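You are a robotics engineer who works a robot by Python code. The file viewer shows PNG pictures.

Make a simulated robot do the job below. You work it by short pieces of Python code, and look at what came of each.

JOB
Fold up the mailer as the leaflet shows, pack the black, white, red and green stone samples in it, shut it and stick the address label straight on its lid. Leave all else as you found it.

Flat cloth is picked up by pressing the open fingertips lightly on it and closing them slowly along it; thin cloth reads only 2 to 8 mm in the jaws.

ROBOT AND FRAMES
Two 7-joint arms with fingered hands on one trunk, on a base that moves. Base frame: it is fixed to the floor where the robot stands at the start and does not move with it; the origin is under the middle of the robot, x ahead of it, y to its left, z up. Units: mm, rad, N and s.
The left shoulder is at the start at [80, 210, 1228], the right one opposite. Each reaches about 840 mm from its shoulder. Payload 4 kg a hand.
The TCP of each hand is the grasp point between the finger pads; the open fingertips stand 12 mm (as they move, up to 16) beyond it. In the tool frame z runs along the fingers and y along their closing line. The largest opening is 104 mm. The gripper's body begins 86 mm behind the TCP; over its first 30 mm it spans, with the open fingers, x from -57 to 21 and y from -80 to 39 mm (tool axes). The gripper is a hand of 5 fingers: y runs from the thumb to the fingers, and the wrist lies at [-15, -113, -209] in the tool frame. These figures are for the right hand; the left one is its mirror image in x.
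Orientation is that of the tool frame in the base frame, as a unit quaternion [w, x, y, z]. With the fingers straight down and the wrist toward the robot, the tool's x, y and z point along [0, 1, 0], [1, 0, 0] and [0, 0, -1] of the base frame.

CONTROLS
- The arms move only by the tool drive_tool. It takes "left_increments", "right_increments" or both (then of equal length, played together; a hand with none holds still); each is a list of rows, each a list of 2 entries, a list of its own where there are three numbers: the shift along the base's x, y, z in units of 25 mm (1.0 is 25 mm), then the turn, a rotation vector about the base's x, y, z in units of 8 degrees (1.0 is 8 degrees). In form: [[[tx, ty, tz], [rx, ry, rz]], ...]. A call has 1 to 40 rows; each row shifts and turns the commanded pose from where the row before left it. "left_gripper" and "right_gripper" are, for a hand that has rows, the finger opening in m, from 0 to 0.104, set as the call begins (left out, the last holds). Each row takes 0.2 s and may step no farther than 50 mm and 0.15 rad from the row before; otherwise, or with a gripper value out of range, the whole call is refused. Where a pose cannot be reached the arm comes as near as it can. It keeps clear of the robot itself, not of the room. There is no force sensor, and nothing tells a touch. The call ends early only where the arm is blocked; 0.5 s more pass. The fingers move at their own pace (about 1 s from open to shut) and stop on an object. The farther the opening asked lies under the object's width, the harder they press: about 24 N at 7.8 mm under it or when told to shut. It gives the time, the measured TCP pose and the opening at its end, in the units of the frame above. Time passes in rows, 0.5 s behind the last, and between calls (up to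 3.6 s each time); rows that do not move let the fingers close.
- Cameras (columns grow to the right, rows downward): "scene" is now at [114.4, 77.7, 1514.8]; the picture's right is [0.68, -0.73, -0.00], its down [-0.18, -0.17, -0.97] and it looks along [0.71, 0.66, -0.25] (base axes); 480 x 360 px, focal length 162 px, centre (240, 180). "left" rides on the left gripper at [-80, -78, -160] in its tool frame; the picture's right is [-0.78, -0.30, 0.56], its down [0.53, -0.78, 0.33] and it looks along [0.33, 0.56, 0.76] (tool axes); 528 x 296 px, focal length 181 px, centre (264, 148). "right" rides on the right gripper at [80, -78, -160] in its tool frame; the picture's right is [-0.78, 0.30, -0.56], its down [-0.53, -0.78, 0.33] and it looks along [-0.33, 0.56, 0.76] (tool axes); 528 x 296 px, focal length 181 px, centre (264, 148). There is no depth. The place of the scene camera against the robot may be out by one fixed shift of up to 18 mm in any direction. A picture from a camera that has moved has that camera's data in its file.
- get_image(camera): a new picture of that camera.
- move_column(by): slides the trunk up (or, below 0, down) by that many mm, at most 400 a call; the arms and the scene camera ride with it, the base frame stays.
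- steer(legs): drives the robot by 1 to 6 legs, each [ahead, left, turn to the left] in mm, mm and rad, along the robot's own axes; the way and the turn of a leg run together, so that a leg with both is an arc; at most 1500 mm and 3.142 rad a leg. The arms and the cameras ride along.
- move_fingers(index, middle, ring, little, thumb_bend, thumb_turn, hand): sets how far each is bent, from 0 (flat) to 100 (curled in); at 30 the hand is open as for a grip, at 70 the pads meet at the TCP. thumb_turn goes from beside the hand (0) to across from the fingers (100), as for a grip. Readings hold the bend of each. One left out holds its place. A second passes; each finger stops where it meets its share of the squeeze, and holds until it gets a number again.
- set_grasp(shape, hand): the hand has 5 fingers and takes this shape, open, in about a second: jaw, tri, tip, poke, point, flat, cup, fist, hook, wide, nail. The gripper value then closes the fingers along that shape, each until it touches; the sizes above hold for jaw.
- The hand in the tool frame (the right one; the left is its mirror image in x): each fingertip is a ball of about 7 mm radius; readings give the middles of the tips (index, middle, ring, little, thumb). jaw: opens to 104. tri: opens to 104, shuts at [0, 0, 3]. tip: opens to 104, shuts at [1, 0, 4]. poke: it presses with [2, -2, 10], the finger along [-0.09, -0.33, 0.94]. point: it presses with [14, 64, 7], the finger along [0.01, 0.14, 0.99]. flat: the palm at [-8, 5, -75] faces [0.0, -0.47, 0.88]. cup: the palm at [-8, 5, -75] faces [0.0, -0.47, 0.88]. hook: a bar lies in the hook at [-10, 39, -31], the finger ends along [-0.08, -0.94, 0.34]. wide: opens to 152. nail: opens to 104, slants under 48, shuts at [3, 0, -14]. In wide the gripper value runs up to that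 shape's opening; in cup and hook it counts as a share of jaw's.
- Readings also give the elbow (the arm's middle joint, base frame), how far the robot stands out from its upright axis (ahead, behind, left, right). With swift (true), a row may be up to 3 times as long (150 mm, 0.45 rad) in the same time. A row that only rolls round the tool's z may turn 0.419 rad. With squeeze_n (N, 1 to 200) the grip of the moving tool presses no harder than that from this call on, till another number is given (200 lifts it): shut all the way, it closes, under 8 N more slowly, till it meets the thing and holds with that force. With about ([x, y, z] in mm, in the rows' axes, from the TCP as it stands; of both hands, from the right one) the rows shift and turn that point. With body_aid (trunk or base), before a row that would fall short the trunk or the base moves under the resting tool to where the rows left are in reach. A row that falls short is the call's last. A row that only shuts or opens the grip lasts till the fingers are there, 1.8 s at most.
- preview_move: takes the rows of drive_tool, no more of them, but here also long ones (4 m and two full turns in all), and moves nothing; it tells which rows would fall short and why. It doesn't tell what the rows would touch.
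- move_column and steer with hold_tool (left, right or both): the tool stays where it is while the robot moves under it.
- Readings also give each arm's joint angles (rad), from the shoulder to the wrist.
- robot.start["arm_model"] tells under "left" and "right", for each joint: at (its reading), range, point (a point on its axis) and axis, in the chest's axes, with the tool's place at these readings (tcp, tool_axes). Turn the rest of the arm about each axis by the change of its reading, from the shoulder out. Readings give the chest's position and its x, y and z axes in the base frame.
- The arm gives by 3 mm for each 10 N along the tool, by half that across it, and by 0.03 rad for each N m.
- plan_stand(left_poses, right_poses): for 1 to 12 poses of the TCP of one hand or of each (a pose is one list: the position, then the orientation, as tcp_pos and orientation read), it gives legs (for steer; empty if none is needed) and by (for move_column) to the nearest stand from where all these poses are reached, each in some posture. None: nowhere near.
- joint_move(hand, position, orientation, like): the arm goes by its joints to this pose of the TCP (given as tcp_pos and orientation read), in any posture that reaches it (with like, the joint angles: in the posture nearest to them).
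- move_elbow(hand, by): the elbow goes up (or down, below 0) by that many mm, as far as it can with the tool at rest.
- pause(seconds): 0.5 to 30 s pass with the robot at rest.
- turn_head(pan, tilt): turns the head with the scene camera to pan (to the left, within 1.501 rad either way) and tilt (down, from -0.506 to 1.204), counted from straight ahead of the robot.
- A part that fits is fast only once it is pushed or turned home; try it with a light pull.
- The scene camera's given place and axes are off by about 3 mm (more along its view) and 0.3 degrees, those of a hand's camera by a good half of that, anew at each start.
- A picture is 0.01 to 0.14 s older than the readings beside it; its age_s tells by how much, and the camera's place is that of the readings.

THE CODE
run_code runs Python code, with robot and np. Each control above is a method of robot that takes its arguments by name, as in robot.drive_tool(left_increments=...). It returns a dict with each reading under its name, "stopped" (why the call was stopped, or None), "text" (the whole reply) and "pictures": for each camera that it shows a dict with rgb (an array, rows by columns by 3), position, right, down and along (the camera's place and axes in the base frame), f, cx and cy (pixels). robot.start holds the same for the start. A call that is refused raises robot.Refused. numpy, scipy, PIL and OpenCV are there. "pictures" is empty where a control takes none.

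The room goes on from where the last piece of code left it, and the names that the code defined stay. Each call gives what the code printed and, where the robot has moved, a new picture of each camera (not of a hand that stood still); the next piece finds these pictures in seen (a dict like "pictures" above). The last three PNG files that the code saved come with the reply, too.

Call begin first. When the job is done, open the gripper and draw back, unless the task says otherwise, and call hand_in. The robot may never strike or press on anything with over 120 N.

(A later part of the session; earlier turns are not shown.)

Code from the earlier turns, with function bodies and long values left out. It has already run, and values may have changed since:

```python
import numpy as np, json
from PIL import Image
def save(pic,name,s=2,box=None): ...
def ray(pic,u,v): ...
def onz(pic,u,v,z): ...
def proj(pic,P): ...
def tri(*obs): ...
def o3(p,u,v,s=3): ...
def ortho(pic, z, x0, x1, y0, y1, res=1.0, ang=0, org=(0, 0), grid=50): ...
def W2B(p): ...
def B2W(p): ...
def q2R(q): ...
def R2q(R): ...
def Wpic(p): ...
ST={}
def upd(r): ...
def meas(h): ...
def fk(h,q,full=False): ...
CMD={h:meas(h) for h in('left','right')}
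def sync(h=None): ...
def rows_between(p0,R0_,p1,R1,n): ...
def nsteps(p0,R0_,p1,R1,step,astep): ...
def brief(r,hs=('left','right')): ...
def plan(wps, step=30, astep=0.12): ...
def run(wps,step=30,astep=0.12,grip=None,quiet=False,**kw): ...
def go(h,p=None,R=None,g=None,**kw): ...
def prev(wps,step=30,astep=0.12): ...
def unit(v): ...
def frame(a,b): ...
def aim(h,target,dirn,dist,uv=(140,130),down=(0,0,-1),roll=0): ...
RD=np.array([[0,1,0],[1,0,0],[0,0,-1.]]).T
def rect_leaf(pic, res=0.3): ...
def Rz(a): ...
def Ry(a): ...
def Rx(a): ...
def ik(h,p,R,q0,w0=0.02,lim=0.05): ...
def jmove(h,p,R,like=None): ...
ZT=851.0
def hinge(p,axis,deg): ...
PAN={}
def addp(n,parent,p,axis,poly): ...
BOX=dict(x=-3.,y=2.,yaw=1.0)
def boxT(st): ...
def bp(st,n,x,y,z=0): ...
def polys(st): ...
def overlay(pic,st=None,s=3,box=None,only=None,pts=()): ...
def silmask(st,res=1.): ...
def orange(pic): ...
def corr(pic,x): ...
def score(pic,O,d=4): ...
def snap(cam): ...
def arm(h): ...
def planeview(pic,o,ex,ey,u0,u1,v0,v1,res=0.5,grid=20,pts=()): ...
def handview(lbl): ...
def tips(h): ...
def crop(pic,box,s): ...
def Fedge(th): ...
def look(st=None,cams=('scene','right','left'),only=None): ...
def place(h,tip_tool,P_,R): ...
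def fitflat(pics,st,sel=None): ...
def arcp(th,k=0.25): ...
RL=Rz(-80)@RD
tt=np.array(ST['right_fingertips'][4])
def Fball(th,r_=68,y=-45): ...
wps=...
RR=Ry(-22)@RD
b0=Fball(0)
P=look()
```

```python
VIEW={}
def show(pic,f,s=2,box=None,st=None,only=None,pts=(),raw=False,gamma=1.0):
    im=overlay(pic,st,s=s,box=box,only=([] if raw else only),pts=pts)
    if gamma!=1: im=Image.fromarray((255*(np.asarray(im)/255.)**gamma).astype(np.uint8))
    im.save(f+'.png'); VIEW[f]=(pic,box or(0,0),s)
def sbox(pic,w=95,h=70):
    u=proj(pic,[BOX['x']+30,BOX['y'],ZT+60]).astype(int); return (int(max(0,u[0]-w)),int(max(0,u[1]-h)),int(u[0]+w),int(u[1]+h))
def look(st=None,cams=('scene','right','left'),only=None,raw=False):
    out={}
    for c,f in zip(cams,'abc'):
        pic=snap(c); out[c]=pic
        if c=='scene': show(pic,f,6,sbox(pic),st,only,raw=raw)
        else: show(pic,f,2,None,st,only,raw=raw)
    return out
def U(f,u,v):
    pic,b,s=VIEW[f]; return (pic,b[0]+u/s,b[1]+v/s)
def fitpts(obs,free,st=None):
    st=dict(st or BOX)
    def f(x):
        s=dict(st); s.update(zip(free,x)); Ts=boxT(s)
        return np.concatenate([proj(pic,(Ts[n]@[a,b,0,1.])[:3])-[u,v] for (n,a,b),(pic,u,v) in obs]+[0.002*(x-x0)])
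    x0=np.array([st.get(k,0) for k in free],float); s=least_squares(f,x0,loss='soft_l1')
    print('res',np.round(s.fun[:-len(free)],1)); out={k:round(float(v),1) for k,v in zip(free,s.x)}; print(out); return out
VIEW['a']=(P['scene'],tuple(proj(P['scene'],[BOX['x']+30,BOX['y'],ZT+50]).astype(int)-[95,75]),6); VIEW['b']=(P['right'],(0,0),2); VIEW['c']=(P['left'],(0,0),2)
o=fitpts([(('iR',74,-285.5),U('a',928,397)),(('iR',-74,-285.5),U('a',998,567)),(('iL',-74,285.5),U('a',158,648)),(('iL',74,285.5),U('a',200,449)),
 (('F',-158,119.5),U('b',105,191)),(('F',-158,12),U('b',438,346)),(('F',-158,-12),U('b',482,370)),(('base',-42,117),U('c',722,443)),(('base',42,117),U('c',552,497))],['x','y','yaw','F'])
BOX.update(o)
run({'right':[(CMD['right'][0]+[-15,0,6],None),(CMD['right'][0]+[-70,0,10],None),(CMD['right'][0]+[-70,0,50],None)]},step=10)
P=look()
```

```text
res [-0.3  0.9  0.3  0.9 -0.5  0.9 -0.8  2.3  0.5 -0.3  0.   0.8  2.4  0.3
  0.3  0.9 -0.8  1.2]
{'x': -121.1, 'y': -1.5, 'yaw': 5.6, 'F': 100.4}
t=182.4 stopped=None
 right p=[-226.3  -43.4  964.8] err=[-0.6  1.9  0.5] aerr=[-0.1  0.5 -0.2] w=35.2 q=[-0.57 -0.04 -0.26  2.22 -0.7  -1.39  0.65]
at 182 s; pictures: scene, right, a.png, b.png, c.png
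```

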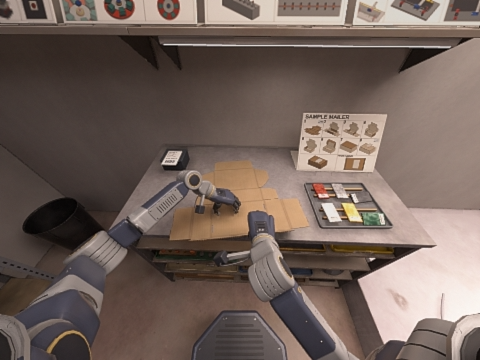

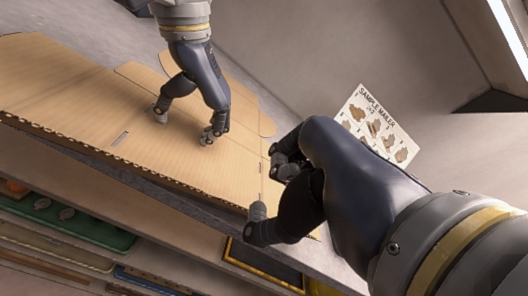

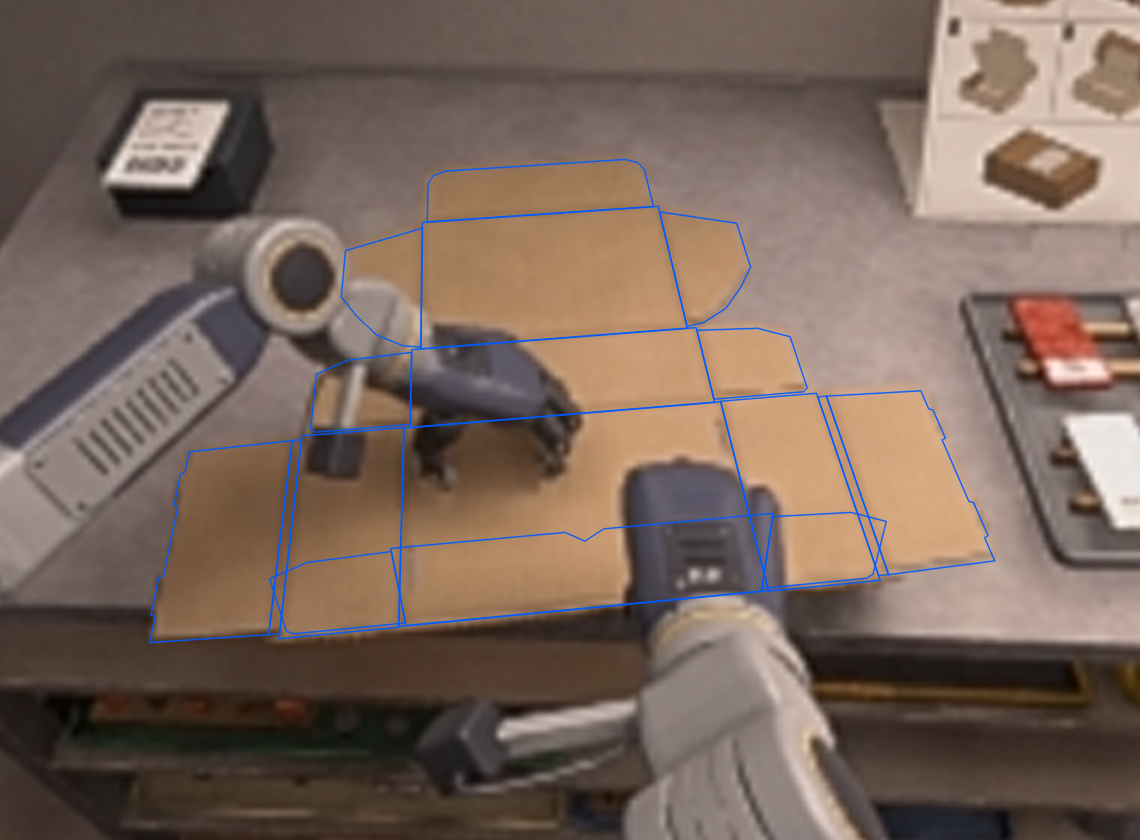

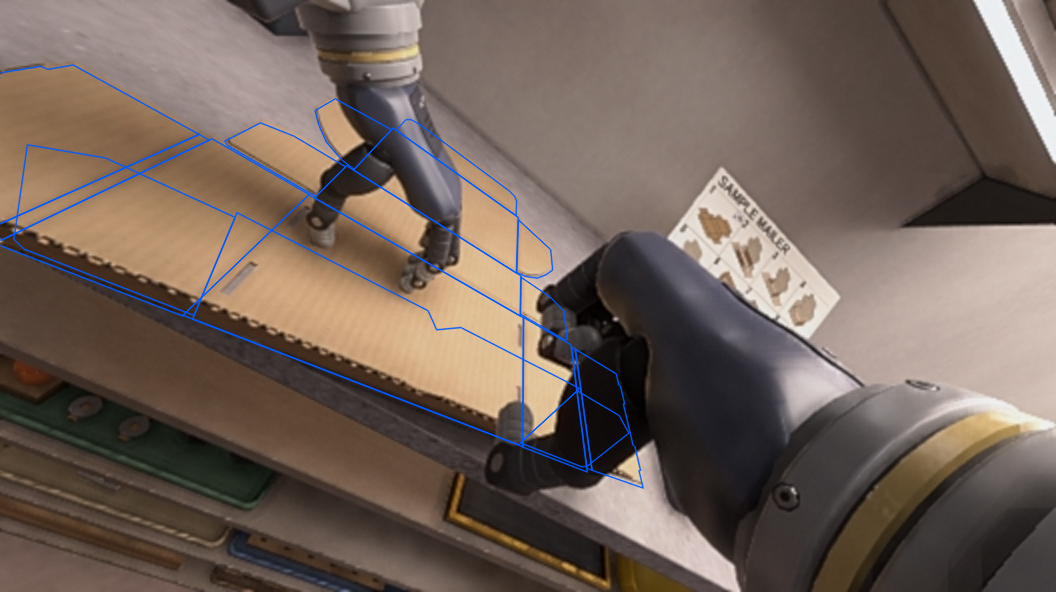

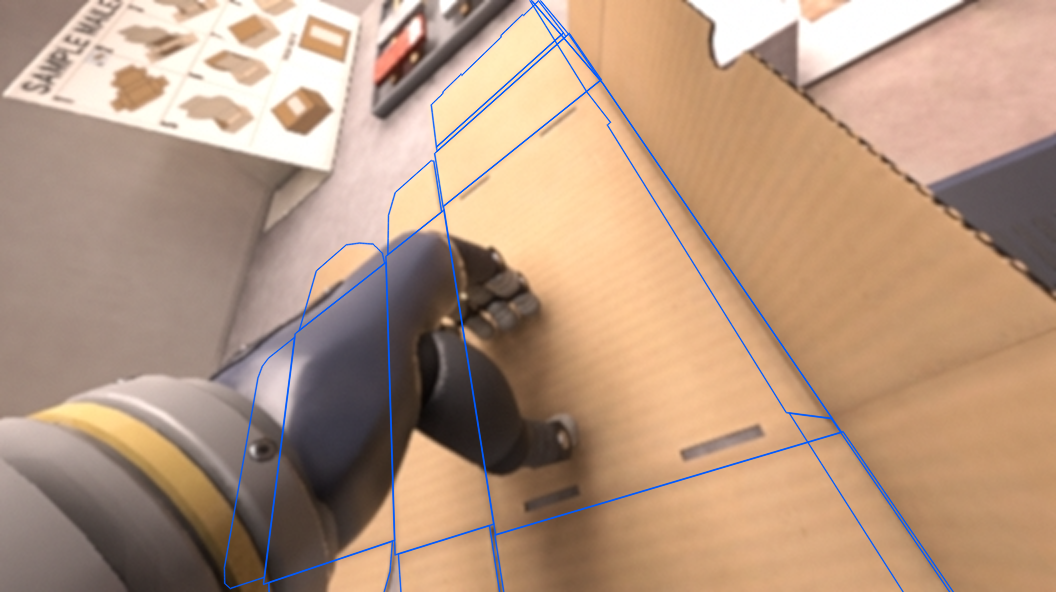

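```python
o=fitpts([(('F',-158,12),U('c',749,54)),(('F',-158,-12),U('c',712,22)),(('F',-158,119.5),U('b',45,243))][:2],['F'],dict(BOX,F=65)); BOX.update(o)
upd(robot.pause(seconds=10))
P=look(cams=('right','left'))
```

```text
res [-0.4 -6.2 -0.1 -4.6]
{'F': 62.8}
at 192 s; pictures: scene, a.png, b.png
```

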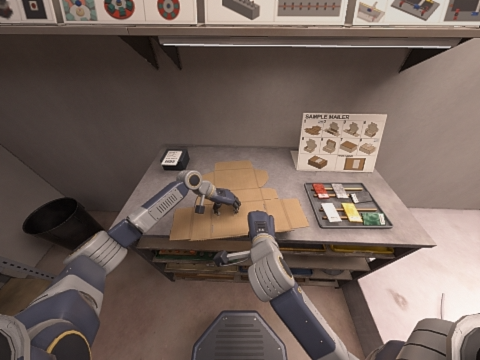

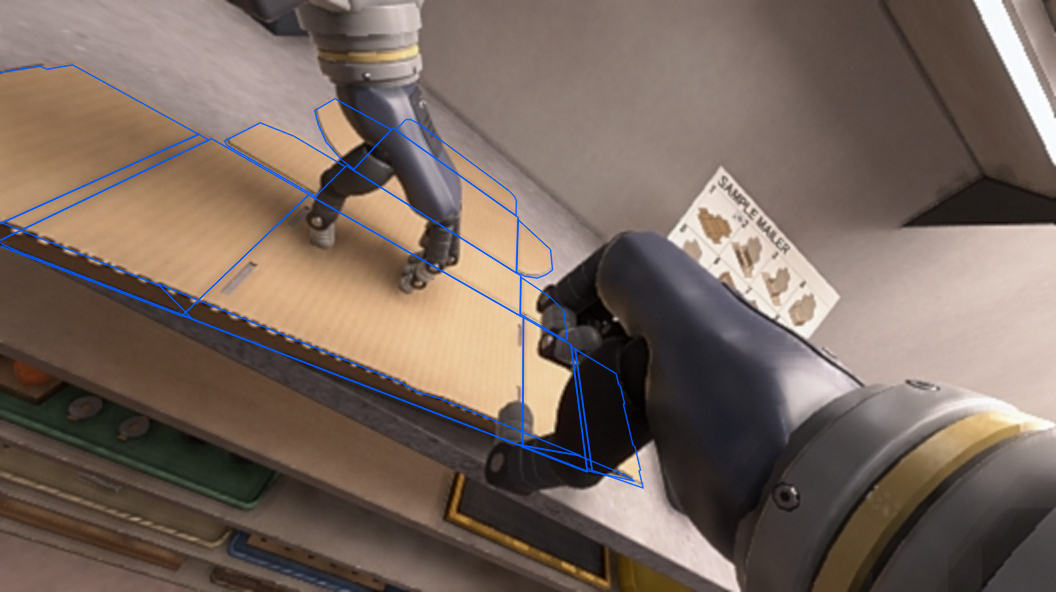

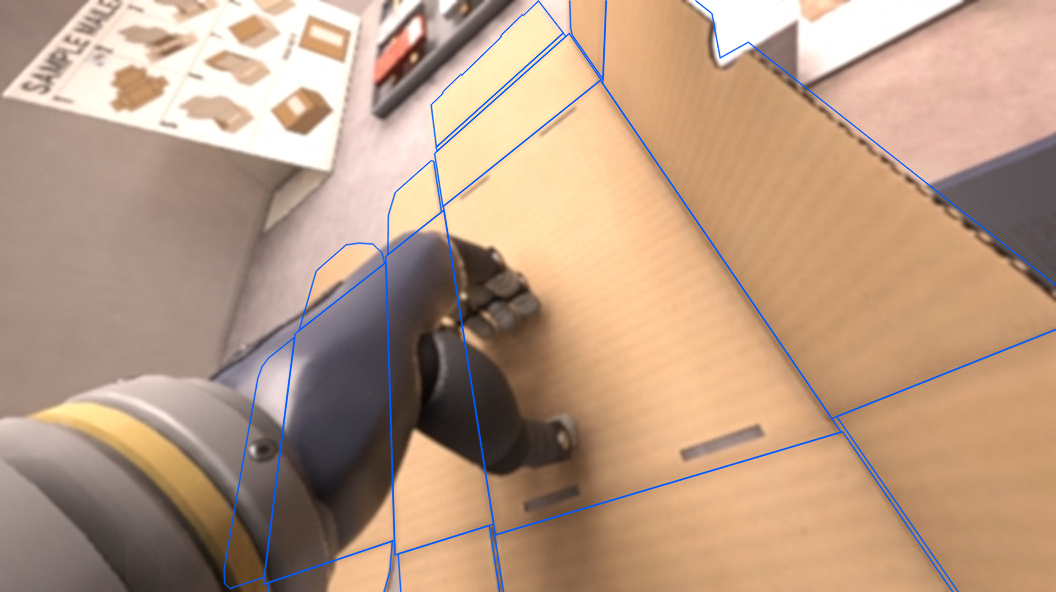

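```python
# hand shapes as chains (right hand; y,z from the side views), radius ~8
def chain(pts,r=8,d=7):
    out=[]
    for a,b in zip(pts[:-1],pts[1:]):
        a=np.array(a,float);b=np.array(b,float); n=max(2,int(np.linalg.norm(b-a)/d)+1)
        out+=[np.r_[q,r] for q in np.linspace(a,b,n)]
    return out
KN={'i':(12,33,-84),'m':(-10,37,-81),'r':(-30,33,-84),'l':(-47,26,-88)}
def curled(k):
    x=KN[k][0]; return chain([KN[k],(x*0.9,31,-33-(0 if k in'im' else 5)),(x*0.85,5,-32-(0 if k in'im' else 5)),(x*0.8,-6,-52)],8.5)
def jawf(k,tip):
    x=KN[k][0]; t=np.array(tip,float); a=(t[1]-3)/55.
    return chain([KN[k],((x+t[0])/2,(24 if k=='i' else 33)+a*(28 if k=='i' else 33),(-34 if k=='i' else -32)-a*(3 if k=='i' else 9)),(t[0],t[1]+(7 if k=='i' else 14)*(1-a)+a*(1 if k=='i' else 7),t[2]-13-(0 if k=='i' else 0))],8.5)+chain([(t[0],t[1]+7*(1-a),t[2]-13),t],7)
def jawt(tip):
    t=np.array(tip,float); a=(-t[1]-5)/54.
    return chain([(8,-27,-95),(5,-27-10*a,-65)],14)+chain([(5,-27-10*a,-65),(3,-26-16*a,-50),(1,-17-38*a,-17)],9.5)+chain([(1,-17-38*a,-17),t],7.5)
def shape_spheres(shape,w=0):
    S=[]
    for x in(10,-10,-30,-45): S+=chain([(x*0.6-5,-45,-122),(x,0,-100),(x,30,-84)],13,10)
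    S+=chain([(-15,-62,-142),(-15,-85,-172)],36,15)+chain([(-15,-85,-172),(-15,-113,-209)],42,15)+[np.array([80,-78,-160,22.])]+chain([(80,-78,-160),(10,-95,-185)],10,15)
    h=w/2+7
    if shape in('jaw','tri','tip'):
        S+=jawt((0,-h,3))+jawf('i',(6 if shape!='tip' else 1,h,4))
        S+=jawf('m',(-11,h,4)) if shape!='tip' else curled('m')
        S+=(jawf('r',(-28,h,0))+jawf('l',(-43,h,-14))) if shape=='jaw' else curled('r')+curled('l')
    elif shape=='point':
        S+=chain([KN['i'],(14,58,-41),(14,68,-15)],8.5)+chain([(14,68,-15),(14.6,66,-1)],7)+curled('m')+curled('r')+curled('l')+chain([(12,-27,-95),(25,0,-68)],14)+chain([(25,0,-68),(22,32,-40),(16,39,-24)],9)
    elif shape=='poke':
        S+=jawf('i',(2,4,4))+curled('m')+curled('r')+curled('l')+chain([(8,-27,-95),(10,-37,-55)],14)+chain([(10,-37,-55),(12,-18,-26),(12,1,-37)],9)
    elif shape=='thumbhook':
        S+=curled('i')+curled('m')+curled('r')+curled('l')+chain([(8,-27,-95),(5,-38,-65)],14)+chain([(5,-38,-65),(3,-48,-48),(1,-53,-20)],9.5)+chain([(1,-53,-20),(1,-31,-15)],7.5)
    elif shape=='flat':
        for k,t in zip('imrl',[(10.6,91,-20.5),(-10.4,99.5,-13.4),(-33,89,-15),(-56,67,-29)]): S+=chain([KN[k],(np.array(KN[k])+t)/2+[0,6,-8],t],8)
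        S+=chain([(15,-27,-95),(32,5,-70)],14)+chain([(32,5,-70),(47,53,-46)],9)
    return np.array(S)
def spheres(h,p,R,shape,w=0,q=None):
    S=shape_spheres(shape,w).copy()
    if h=='left': S[:,0]*=-1
    out=np.c_[S[:,:3]@R.T+p,S[:,3]]; loc=S[:,:3]
    if q is not None:
        pts=fk(h,q,True)[2]; A=np.array(chain([pts[5],pts[3]],46,25)); out=np.r_[out,A]; loc=np.r_[loc,np.full((len(A),3),999.)]
    return out,loc
from matplotlib.path import Path as MPath
def pdist(Pts,T,poly):
    L=(Pts-T[:3,3])@T[:3,:3]; a=poly[:,:2]; b=np.roll(a,-1,0)
    ab=b-a; t=np.clip(((L[:,None,:2]-a)*ab).sum(-1)/(ab**2).sum(-1),0,1); d=np.linalg.norm(L[:,None,:2]-(a+t[...,None]*ab),axis=-1).min(1)
    d[MPath(a).contains_points(L[:,:2])]=0
    return np.hypot(d,L[:,2]+1)-1
print('ok')
```

```text
Traceback (most recent call last):
  File "code39", line 44, in <module>
    from matplotlib.path import Path as MPath
ModuleNotFoundError: No module named 'matplotlib'
at 192 s; pictures: none, as the robot has not moved
```

```python
def pdist(Pts,T,poly):
    L=(Pts-T[:3,3])@T[:3,:3]; a=poly[:,:2]; b=np.roll(a,-1,0)
    ab=b-a; t=np.clip(((L[:,None,:2]-a)*ab).sum(-1)/(ab**2).sum(-1),0,1); d=np.linalg.norm(L[:,None,:2]-(a+t[...,None]*ab),axis=-1).min(1)
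    x,y=L[:,0:1],L[:,1:2]
    with np.errstate(divide='ignore',invalid='ignore'):
        cr=((a[:,1]>y)!=(b[:,1]>y))&(x<(b[:,0]-a[:,0])*(y-a[:,1])/(b[:,1]-a[:,1])+a[:,0])
    d[cr.sum(1)%2==1]=0
    return np.hypot(d,L[:,2]+1)-1
def boxd(P,lo,hi): 
    return np.linalg.norm(np.maximum(np.maximum(np.array(lo)-P,P-np.array(hi)),0),axis=1)
OBST={'tray':([-190,-630,840],[72,-333,880]),'holder':([165,295,840],[310,440,935]),'leaflet':([170,-760,840],[380,-300,1130]),'shelf':([150,-700,1330],[500,900,1800])}
def clear(h,p,R,shape,st,w=0,thr=12,q0=None,verbose=True,skip=()):
    q,e1,e2=ik(h,p,R,ST[h+'_joint angles'] if q0 is None else q0)
    S,loc=spheres(h,p,R,shape,w,q); Ts=boxT(st); out=[]
    ds={n:pdist(S[:,:3],Ts[n],PAN[n][3])-S[:,3] for n in PAN if n not in skip}
    ds['table']=np.hypot(np.maximum(0,S[:,2]-848.5),np.maximum(0,(-210+0.047*S[:,1])-S[:,0]))-S[:,3]
    for n,(lo,hi) in OBST.items(): ds[n]=boxd(S[:,:3],lo,hi)-S[:,3]
    for n,d in ds.items():
        i=d.argmin()
        if d[i]<thr: out.append('%s %.0f@%s'%(n,d[i],'arm' if loc[i,0]==999 else np.round(loc[i]).astype(int).tolist()))
    if verbose: print(h,np.round(p),'q',np.round(q,2),'IKERR %.0f %.0f'%(e1,e2) if e1>2 or e2>1 else '',' | '.join(out))
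    return S,q
def hh(S1,S2):
    d=np.linalg.norm(S1[:,None,:3]-S2[None,:,:3],axis=-1)-S1[:,None,3]-S2[None,:,3]; return round(d.min())
TGT=dict(x=-155,y=0,yaw=-2.7,F=63)
def tilted(st,phi,absF):
    s=dict(st); Rw=Rz(st['yaw']); hb=bp(st,'base',79.5,0)
    c=hb+Rw@Ry(phi)@np.array([-79.5,0,0]); s.update(x=c[0],y=c[1],dz=c[2]-ZT,pitch=phi,B=phi,F=absF-phi); return s
def pinchF(s,absF,y=-35,r_=58): return bp(s,'F',-79.5-r_,y,-1),Rz(s['yaw'])@Ry(absF-90)@RD
PT={'right':np.array([14.6,66,-1]),'left':np.array([-14.6,66,-1])}
for phi,absF in[(0,63),(30,80),(60,95),(75,105)]:
    s=tilted(TGT,phi,absF); p,R=pinchF(s,absF); S1,_=clear('right',p,R,'tri',s,w=2,q0=[-0.3,0.5,0.2,1.8,-0.2,-1.5,0.1])
    RLh=Rz(-100)@RD; S2,_=clear('left',place('left',PT['left'],bp(TGT,'base',112,80,8),RLh),RLh,'point',s); print(phi,hh(S1,S2))
```

```text
right [-263.  -30.  902.] q [-0.77 -0.26 -0.29  2.07 -1.05 -1.26  1.1 ]  F -0@[0, -8, 3]
left [-14. 137. 858.] q [ 0.2   1.22 -1.06  0.29  1.63 -1.47 -1.78]  B 1@[-15, 66, -1] | table 4@[-15, 66, -1]
0 212
right [-226.  -32.  987.] q [-0.69  0.27 -0.1   2.16 -0.57 -1.78  0.53]  F -0@[0, -8, 3]
left [-14. 137. 858.] q [ 0.2   1.22 -1.06  0.29  1.63 -1.47 -1.78]  B 1@[-15, 66, -1] | table 4@[-15, 66, -1]
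30 167
right [-153.  -35. 1047.] q [-0.84  0.83  0.42  1.8  -0.62 -1.96  0.09]  F -0@[0, -8, 3]
left [-14. 137. 858.] q [ 0.2   1.22 -1.06  0.29  1.63 -1.47 -1.78]  B 1@[-15, 66, -1] | table 4@[-15, 66, -1]
60 182
right [-104.  -37. 1061.] q [-0.75  1.08  0.54  1.46 -0.69 -1.96 -0.  ]  F -0@[0, -8, 3]
left [-14. 137. 858.] q [ 0.2   1.22 -1.06  0.29  1.63 -1.47 -1.78]  B 1@[-15, 66, -1] | iL 9@[-80, -78, -160] | table 4@[-15, 66, -1]
75 173
at 192 s; pictures: none, as the robot has not moved
```

```python
go('right',[-270,-60,1000],Rz(5.6)@Ry(-27)@RD,quiet=True)
upd(robot.set_grasp(shape='tri',hand='right'))
p,R=pinchF(BOX,63,y=-38)
go('right',p-R[:,2]*50,R,g=36,quiet=True)
go('right',p,R,step=12)
go('right',g=0,squeeze_n=20); print(ST['right_fingertips'])
go('left',[-80,150,930],step=20)
P=look()
```

```text
t=198.0 stopped=None
 right p=[-225.2  -48.6  902.5] err=[-1.4  1.1  0.4] aerr=[ 0.3  0.5 -0.1] w=37.3 q=[-0.6  -0.31 -0.15  2.11 -0.77 -0.93  0.8 ]
t=201.1 stopped=None
 right p=[-224.7  -48.3  902.4] err=[-0.9  1.4  0.3] aerr=[ 0.1  0.3 -0. ] w=0.1 q=[-0.6  -0.31 -0.15  2.11 -0.77 -0.93  0.8 ]
[[6.5, 4.5, 2.8], [-7.2, 4.4, 3.7], [-25.0, -5.9, -63.1], [-35.9, -6.8, -69.6], [0.2, -9.3, 2.1]]
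t=203.4 stopped=None
 left p=[-79.7 149.3 928.9] err=[ 0.3 -0.7 -1.1] aerr=[ 0.1 -0.  -0.2] w=58.5 q=[ 0.68  1.08 -1.18  1.22  1.51 -1.38 -1.02]
at 203 s; pictures: scene, right, left, a.png, b.png, c.png
```

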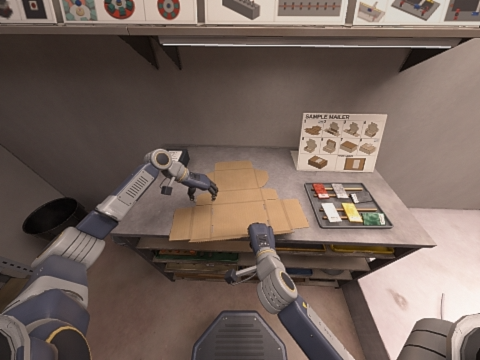

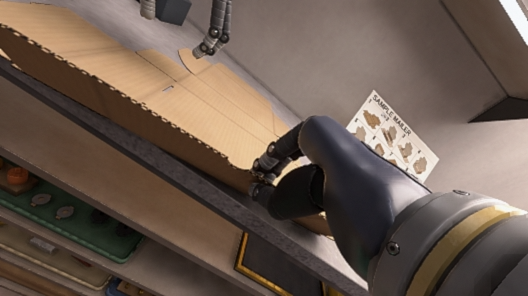

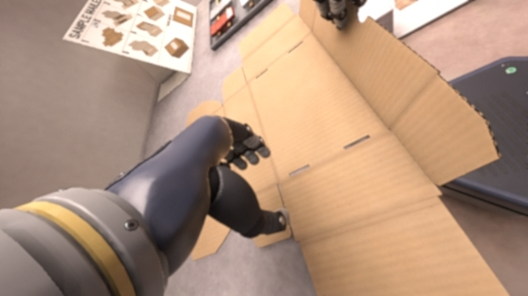

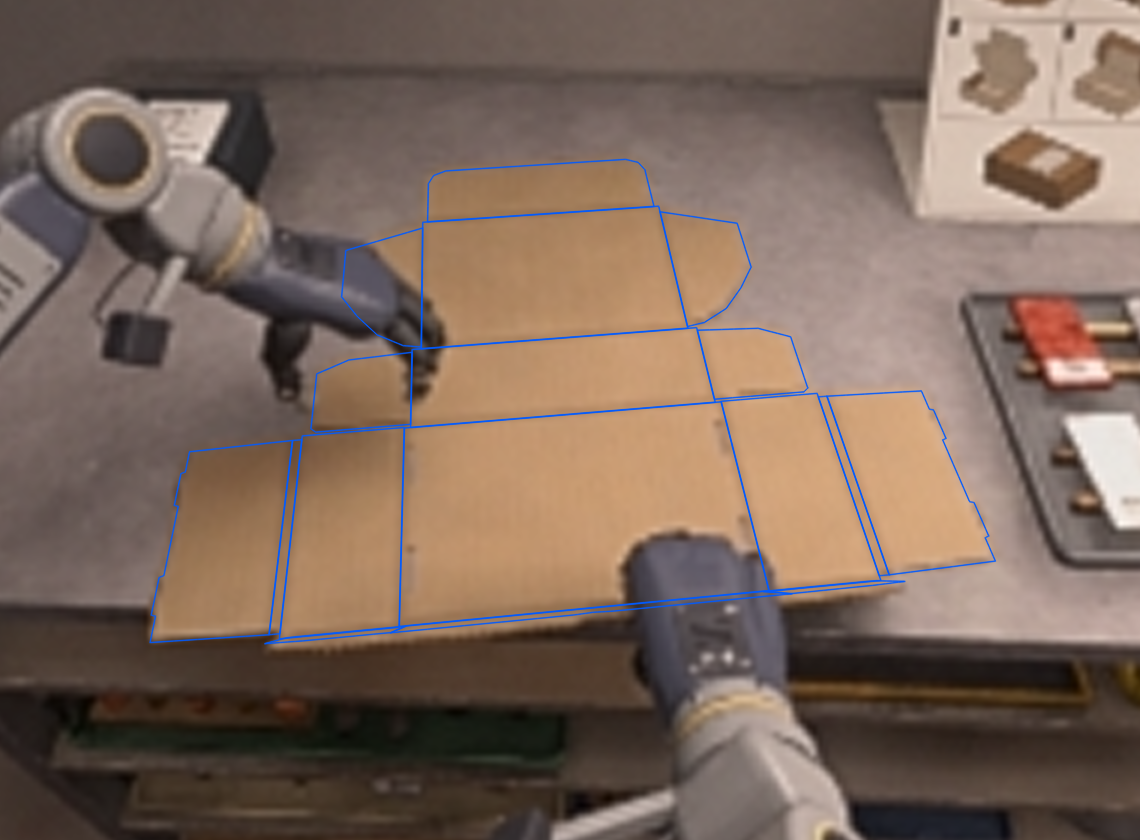

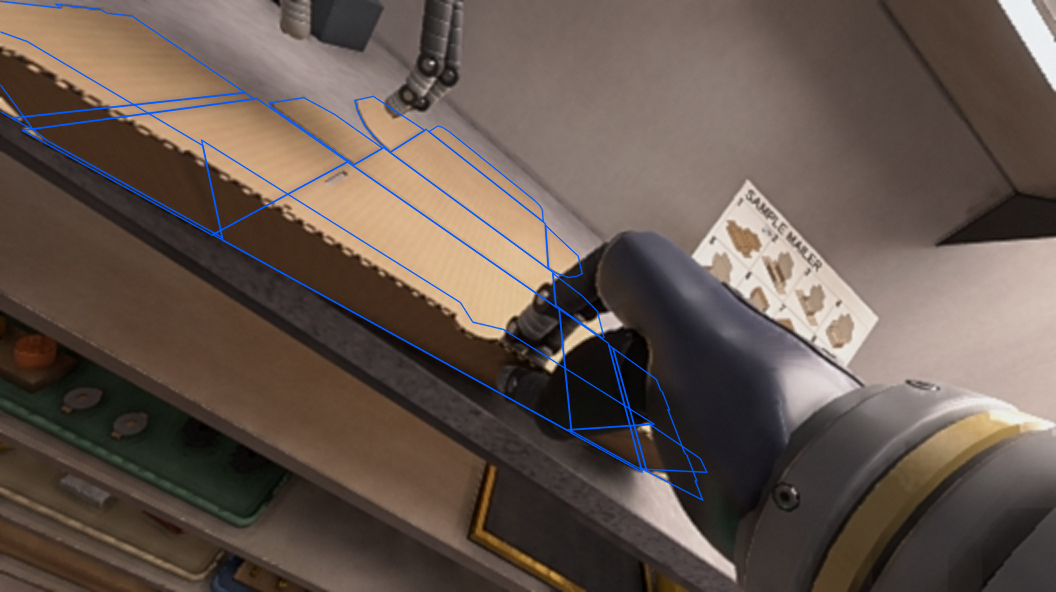

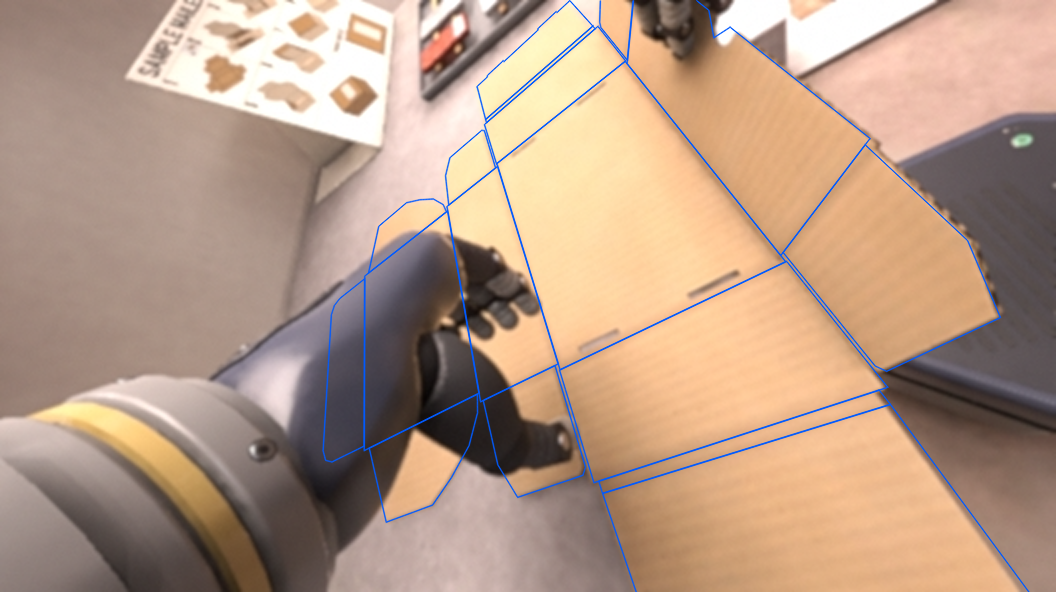

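```python
p,R=pinchF(TGT,63,y=-38)
go('right',p,R,step=6,astep=0.025)
upd(robot.set_grasp(shape='point',hand='left'))
RLh=Rz(-97)@RD
go('left',place('left',PT['left'],bp(TGT,'base',112,80,60),RLh),RLh)
P={c:snap(c) for c in('scene','right','left')}
BOX.update(TGT); BOX.update(fitflat([P['scene'],P['left']],BOX,sel=lambda E:E[:,0]>-60)); print(BOX,ST['left_fingertips'])
P=look()
```

```text
t=205.9 stopped=None
 right p=[-264.7  -31.1  903.6] err=[-1.3  1.9  1.4] aerr=[-0.   0.2  0.2] w=0.1 q=[-0.65 -0.28 -0.38  2.09 -1.06 -1.23  1.08]
t=208.8 stopped=None
 left p=[-18.  137.5 911.4] err=[-1.1 -0.9  1.4] aerr=[-0.3  0.4 -0. ] w=96.0 q=[ 0.32  1.24 -1.08  0.56  1.64 -1.51 -1.55]
{'x': np.float64(-156.2), 'y': np.float64(2.9), 'yaw': np.float64(0.07), 'F': 63} [[-13.7, 61.8, 0.3], [10.1, -7.5, -58.2], [24.7, -9.9, -63.5], [38.0, -10.6, -67.6], [-17.5, 31.4, -27.0]]
at 209 s; pictures: scene, right, left, a.png, b.png, c.png
```

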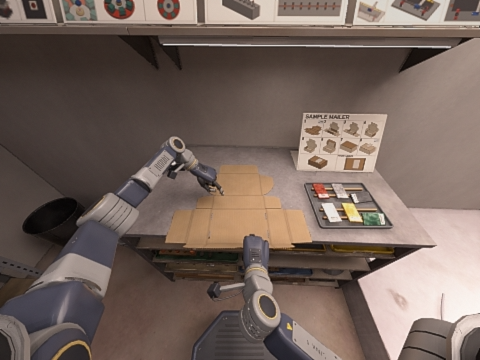

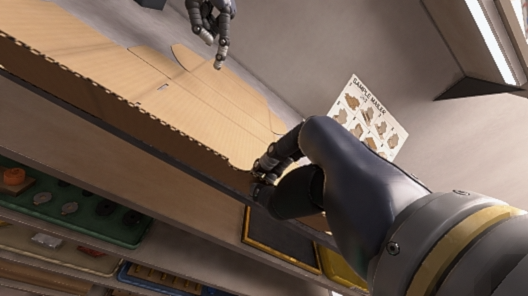

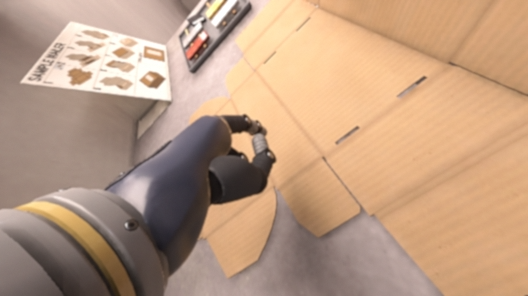

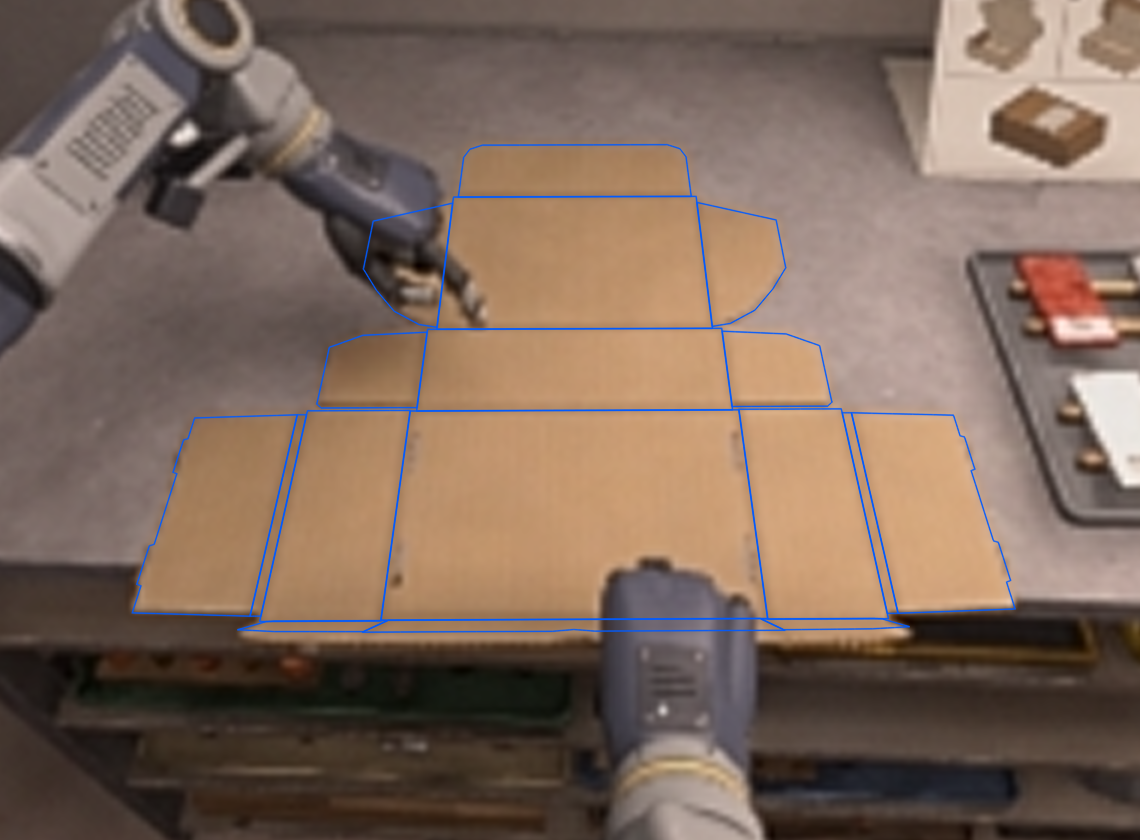

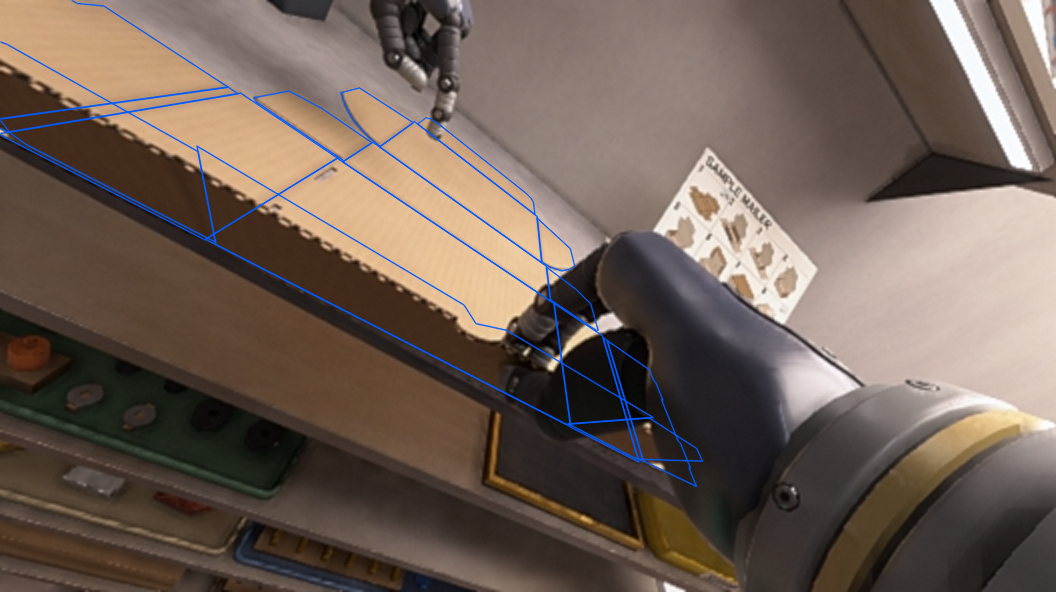

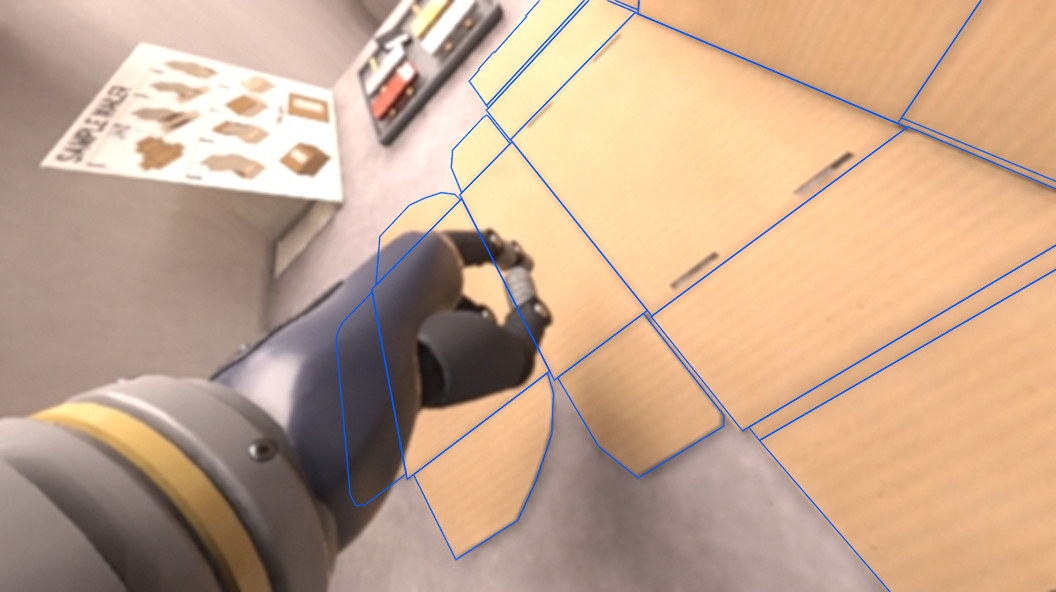

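```python
tl=np.array(ST['left_fingertips'][0])
go('left',place('left',tl,bp(BOX,'base',108,70,25),RLh),quiet=True)
go('left',place('left',tl,bp(BOX,'base',108,70,2),RLh),step=5); print(tips('left')[0],ST['left_fingertips'][0])
B0=dict(BOX); p0,R0w=CMD['right']
def tiltpose(phi):
    absF=63+phi*0.55; s=tilted(B0,phi,absF); p,R=pinchF(s,absF,y=-36); pa,Ra=pinchF(tilted(B0,0,63),63,y=-36)
    k=min(1,phi/20)
    return (p+(p0-pa), Rz(-2.7*(1-k))@R),s
run({'right':[tiltpose(a)[0] for a in range(5,40,5)]},step=8)
P=look(tiltpose(35)[1],cams=('scene','left'))
```

```text
t=211.1 stopped=None
 left p=[-25.5 133.  855.6] err=[1.7 0.3 2.3] aerr=[-0.9  0.3  0.2] w=0.0 q=[ 0.3   1.16 -1.12  0.51  1.66 -1.43 -1.63]
[-47.06   71.383 857.353] [-14.1, 63.8, -0.7]
t=214.4 stopped=None
 right p=[-217.2  -30.8 1001.3] err=[-1.   2.1  1.8] aerr=[-0.2  0.3  0. ] w=0.1 q=[-0.51  0.37 -0.24  2.15 -0.44 -1.87  0.48]
at 214 s; pictures: scene, right, left, a.png, b.png
```

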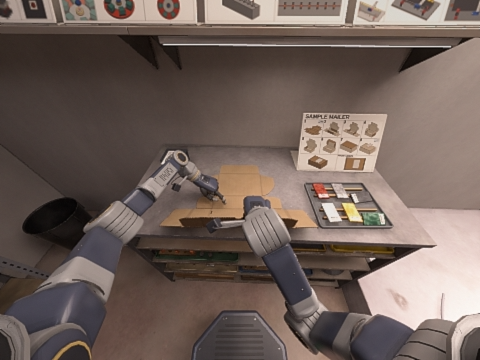

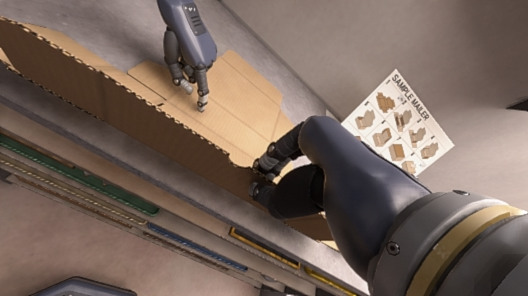

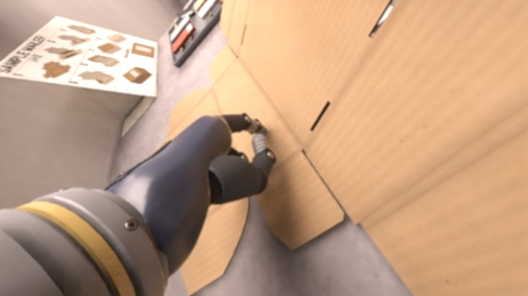

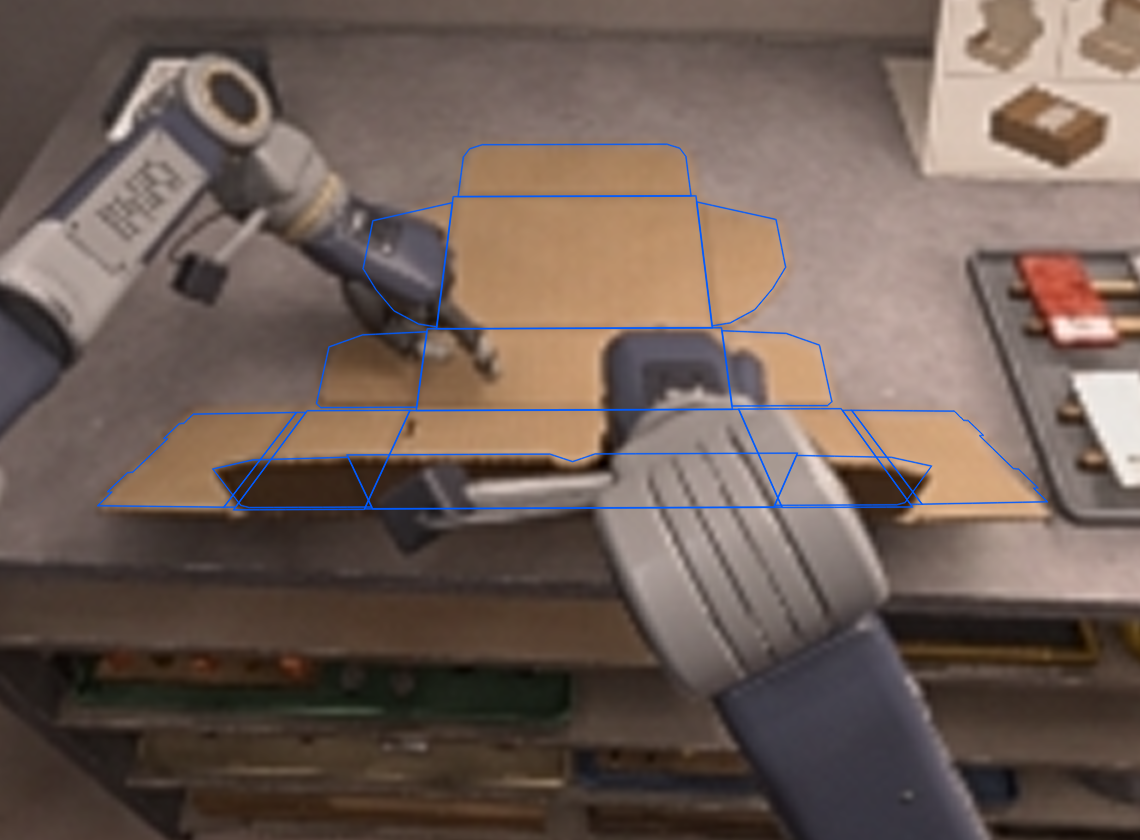

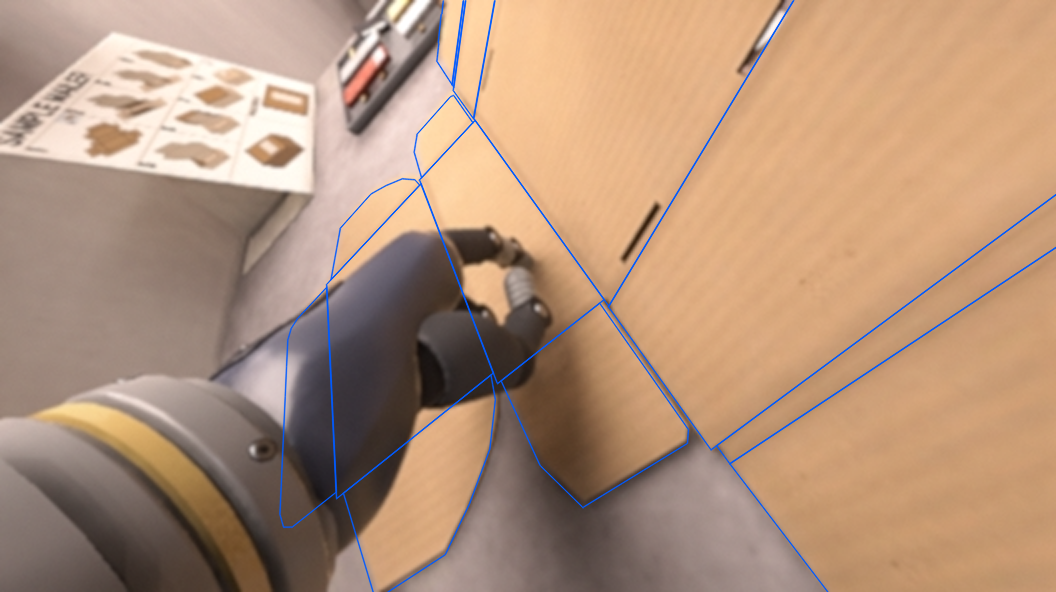

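```python
s=tiltpose(70)[1]; clear('left',*meas('left'),'point',s,thr=30)
r=prev({'right':[tiltpose(a)[0] for a in range(40,75,5)]})
if 'every row' in r['text']:
    run({'right':[tiltpose(a)[0] for a in range(40,75,5)]},step=8)
    P=look(s,cams=('scene','left'))
```

```text
left [-27. 131. 858.] q [ 0.29  1.17 -1.11  0.47  1.67 -1.44 -1.66]  base 21@[-15, 66, -1] | B 3@[-15, 66, -1] | eFL 18@[-80, -78, -160] | sL 21@[-80, -78, -160] | pL 18@[-80, -78, -160] | iL 17@[-80, -78, -160] | table 5@[-15, 66, -1]
every row is in reach
right 
t=218.9 stopped=None
 right p=[-121.8  -32.  1058.1] err=[-0.8  0.7  0.7] aerr=[ 0.   0.4 -0. ] w=0.1 q=[-0.7   0.97  0.39  1.59 -0.55 -2.02  0.04]
at 219 s; pictures: scene, right, a.png, b.png
```

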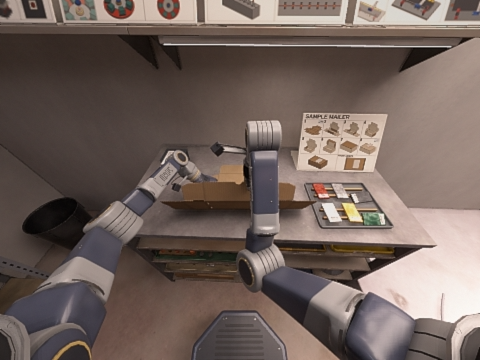

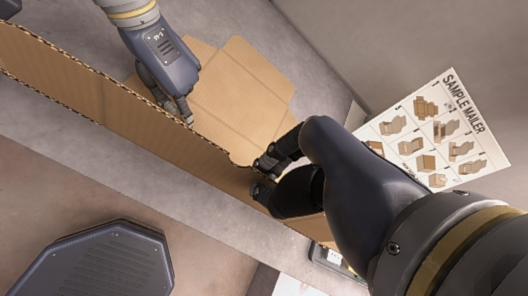

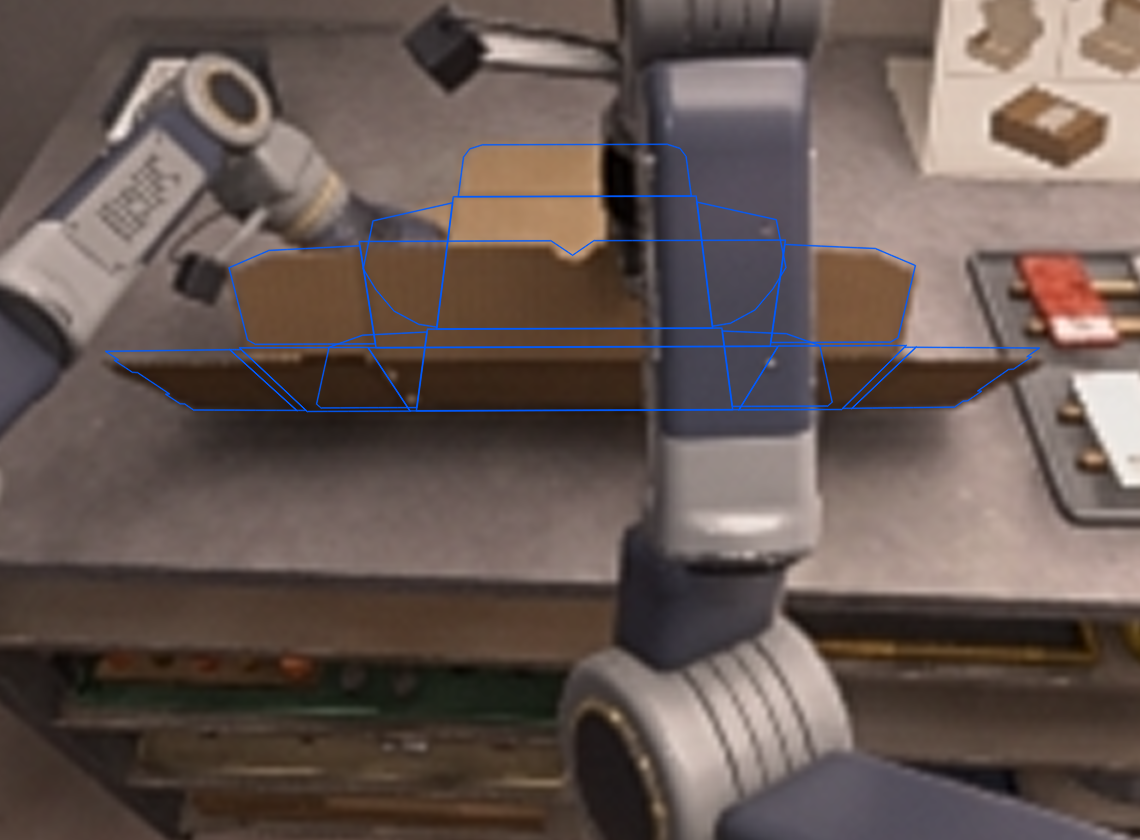

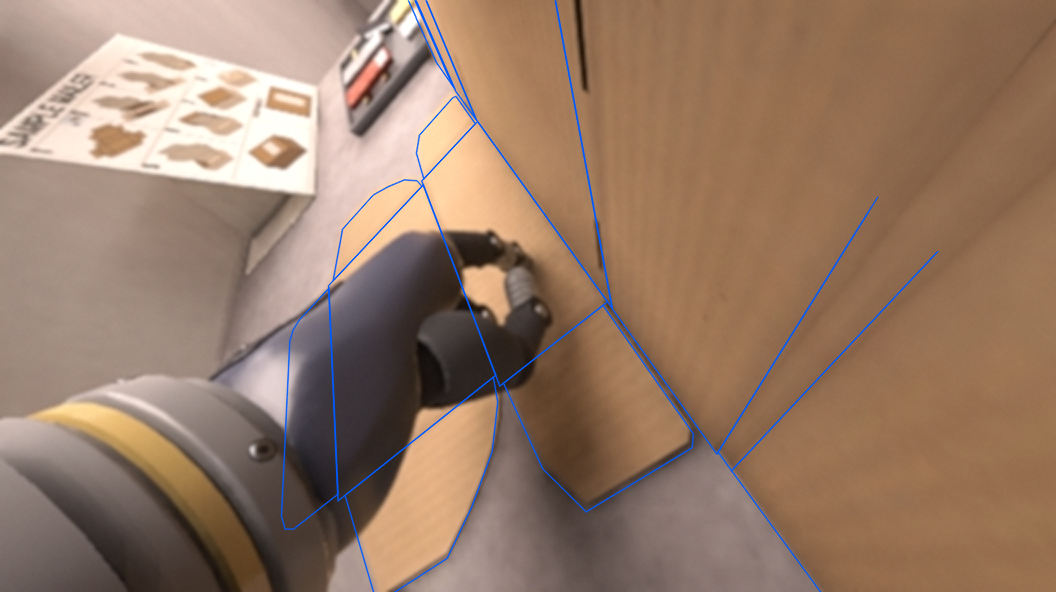

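```python
run({'right':[tiltpose(a)[0] for a in range(65,30,-5)]},step=12,quiet=True)
run({'left':[(CMD['left'][0]+[0,0,30],None),(CMD['left'][0]+[-10,190,130],None)]},quiet=True)
run({'right':[tiltpose(a)[0] for a in range(30,-5,-5)]},step=10)
BOX.update(B=28); P=look()
```

```text
t=227.7 stopped=None
 right p=[-266.6  -30.   904.7] err=[-3.2  2.9  2.5] aerr=[-0.2 -0.1  0.2] w=0.1 q=[-1.54 -0.28  0.33  2.09 -0.97 -1.43  1.21]
at 228 s; pictures: scene, right, left, a.png, b.png, c.png
```

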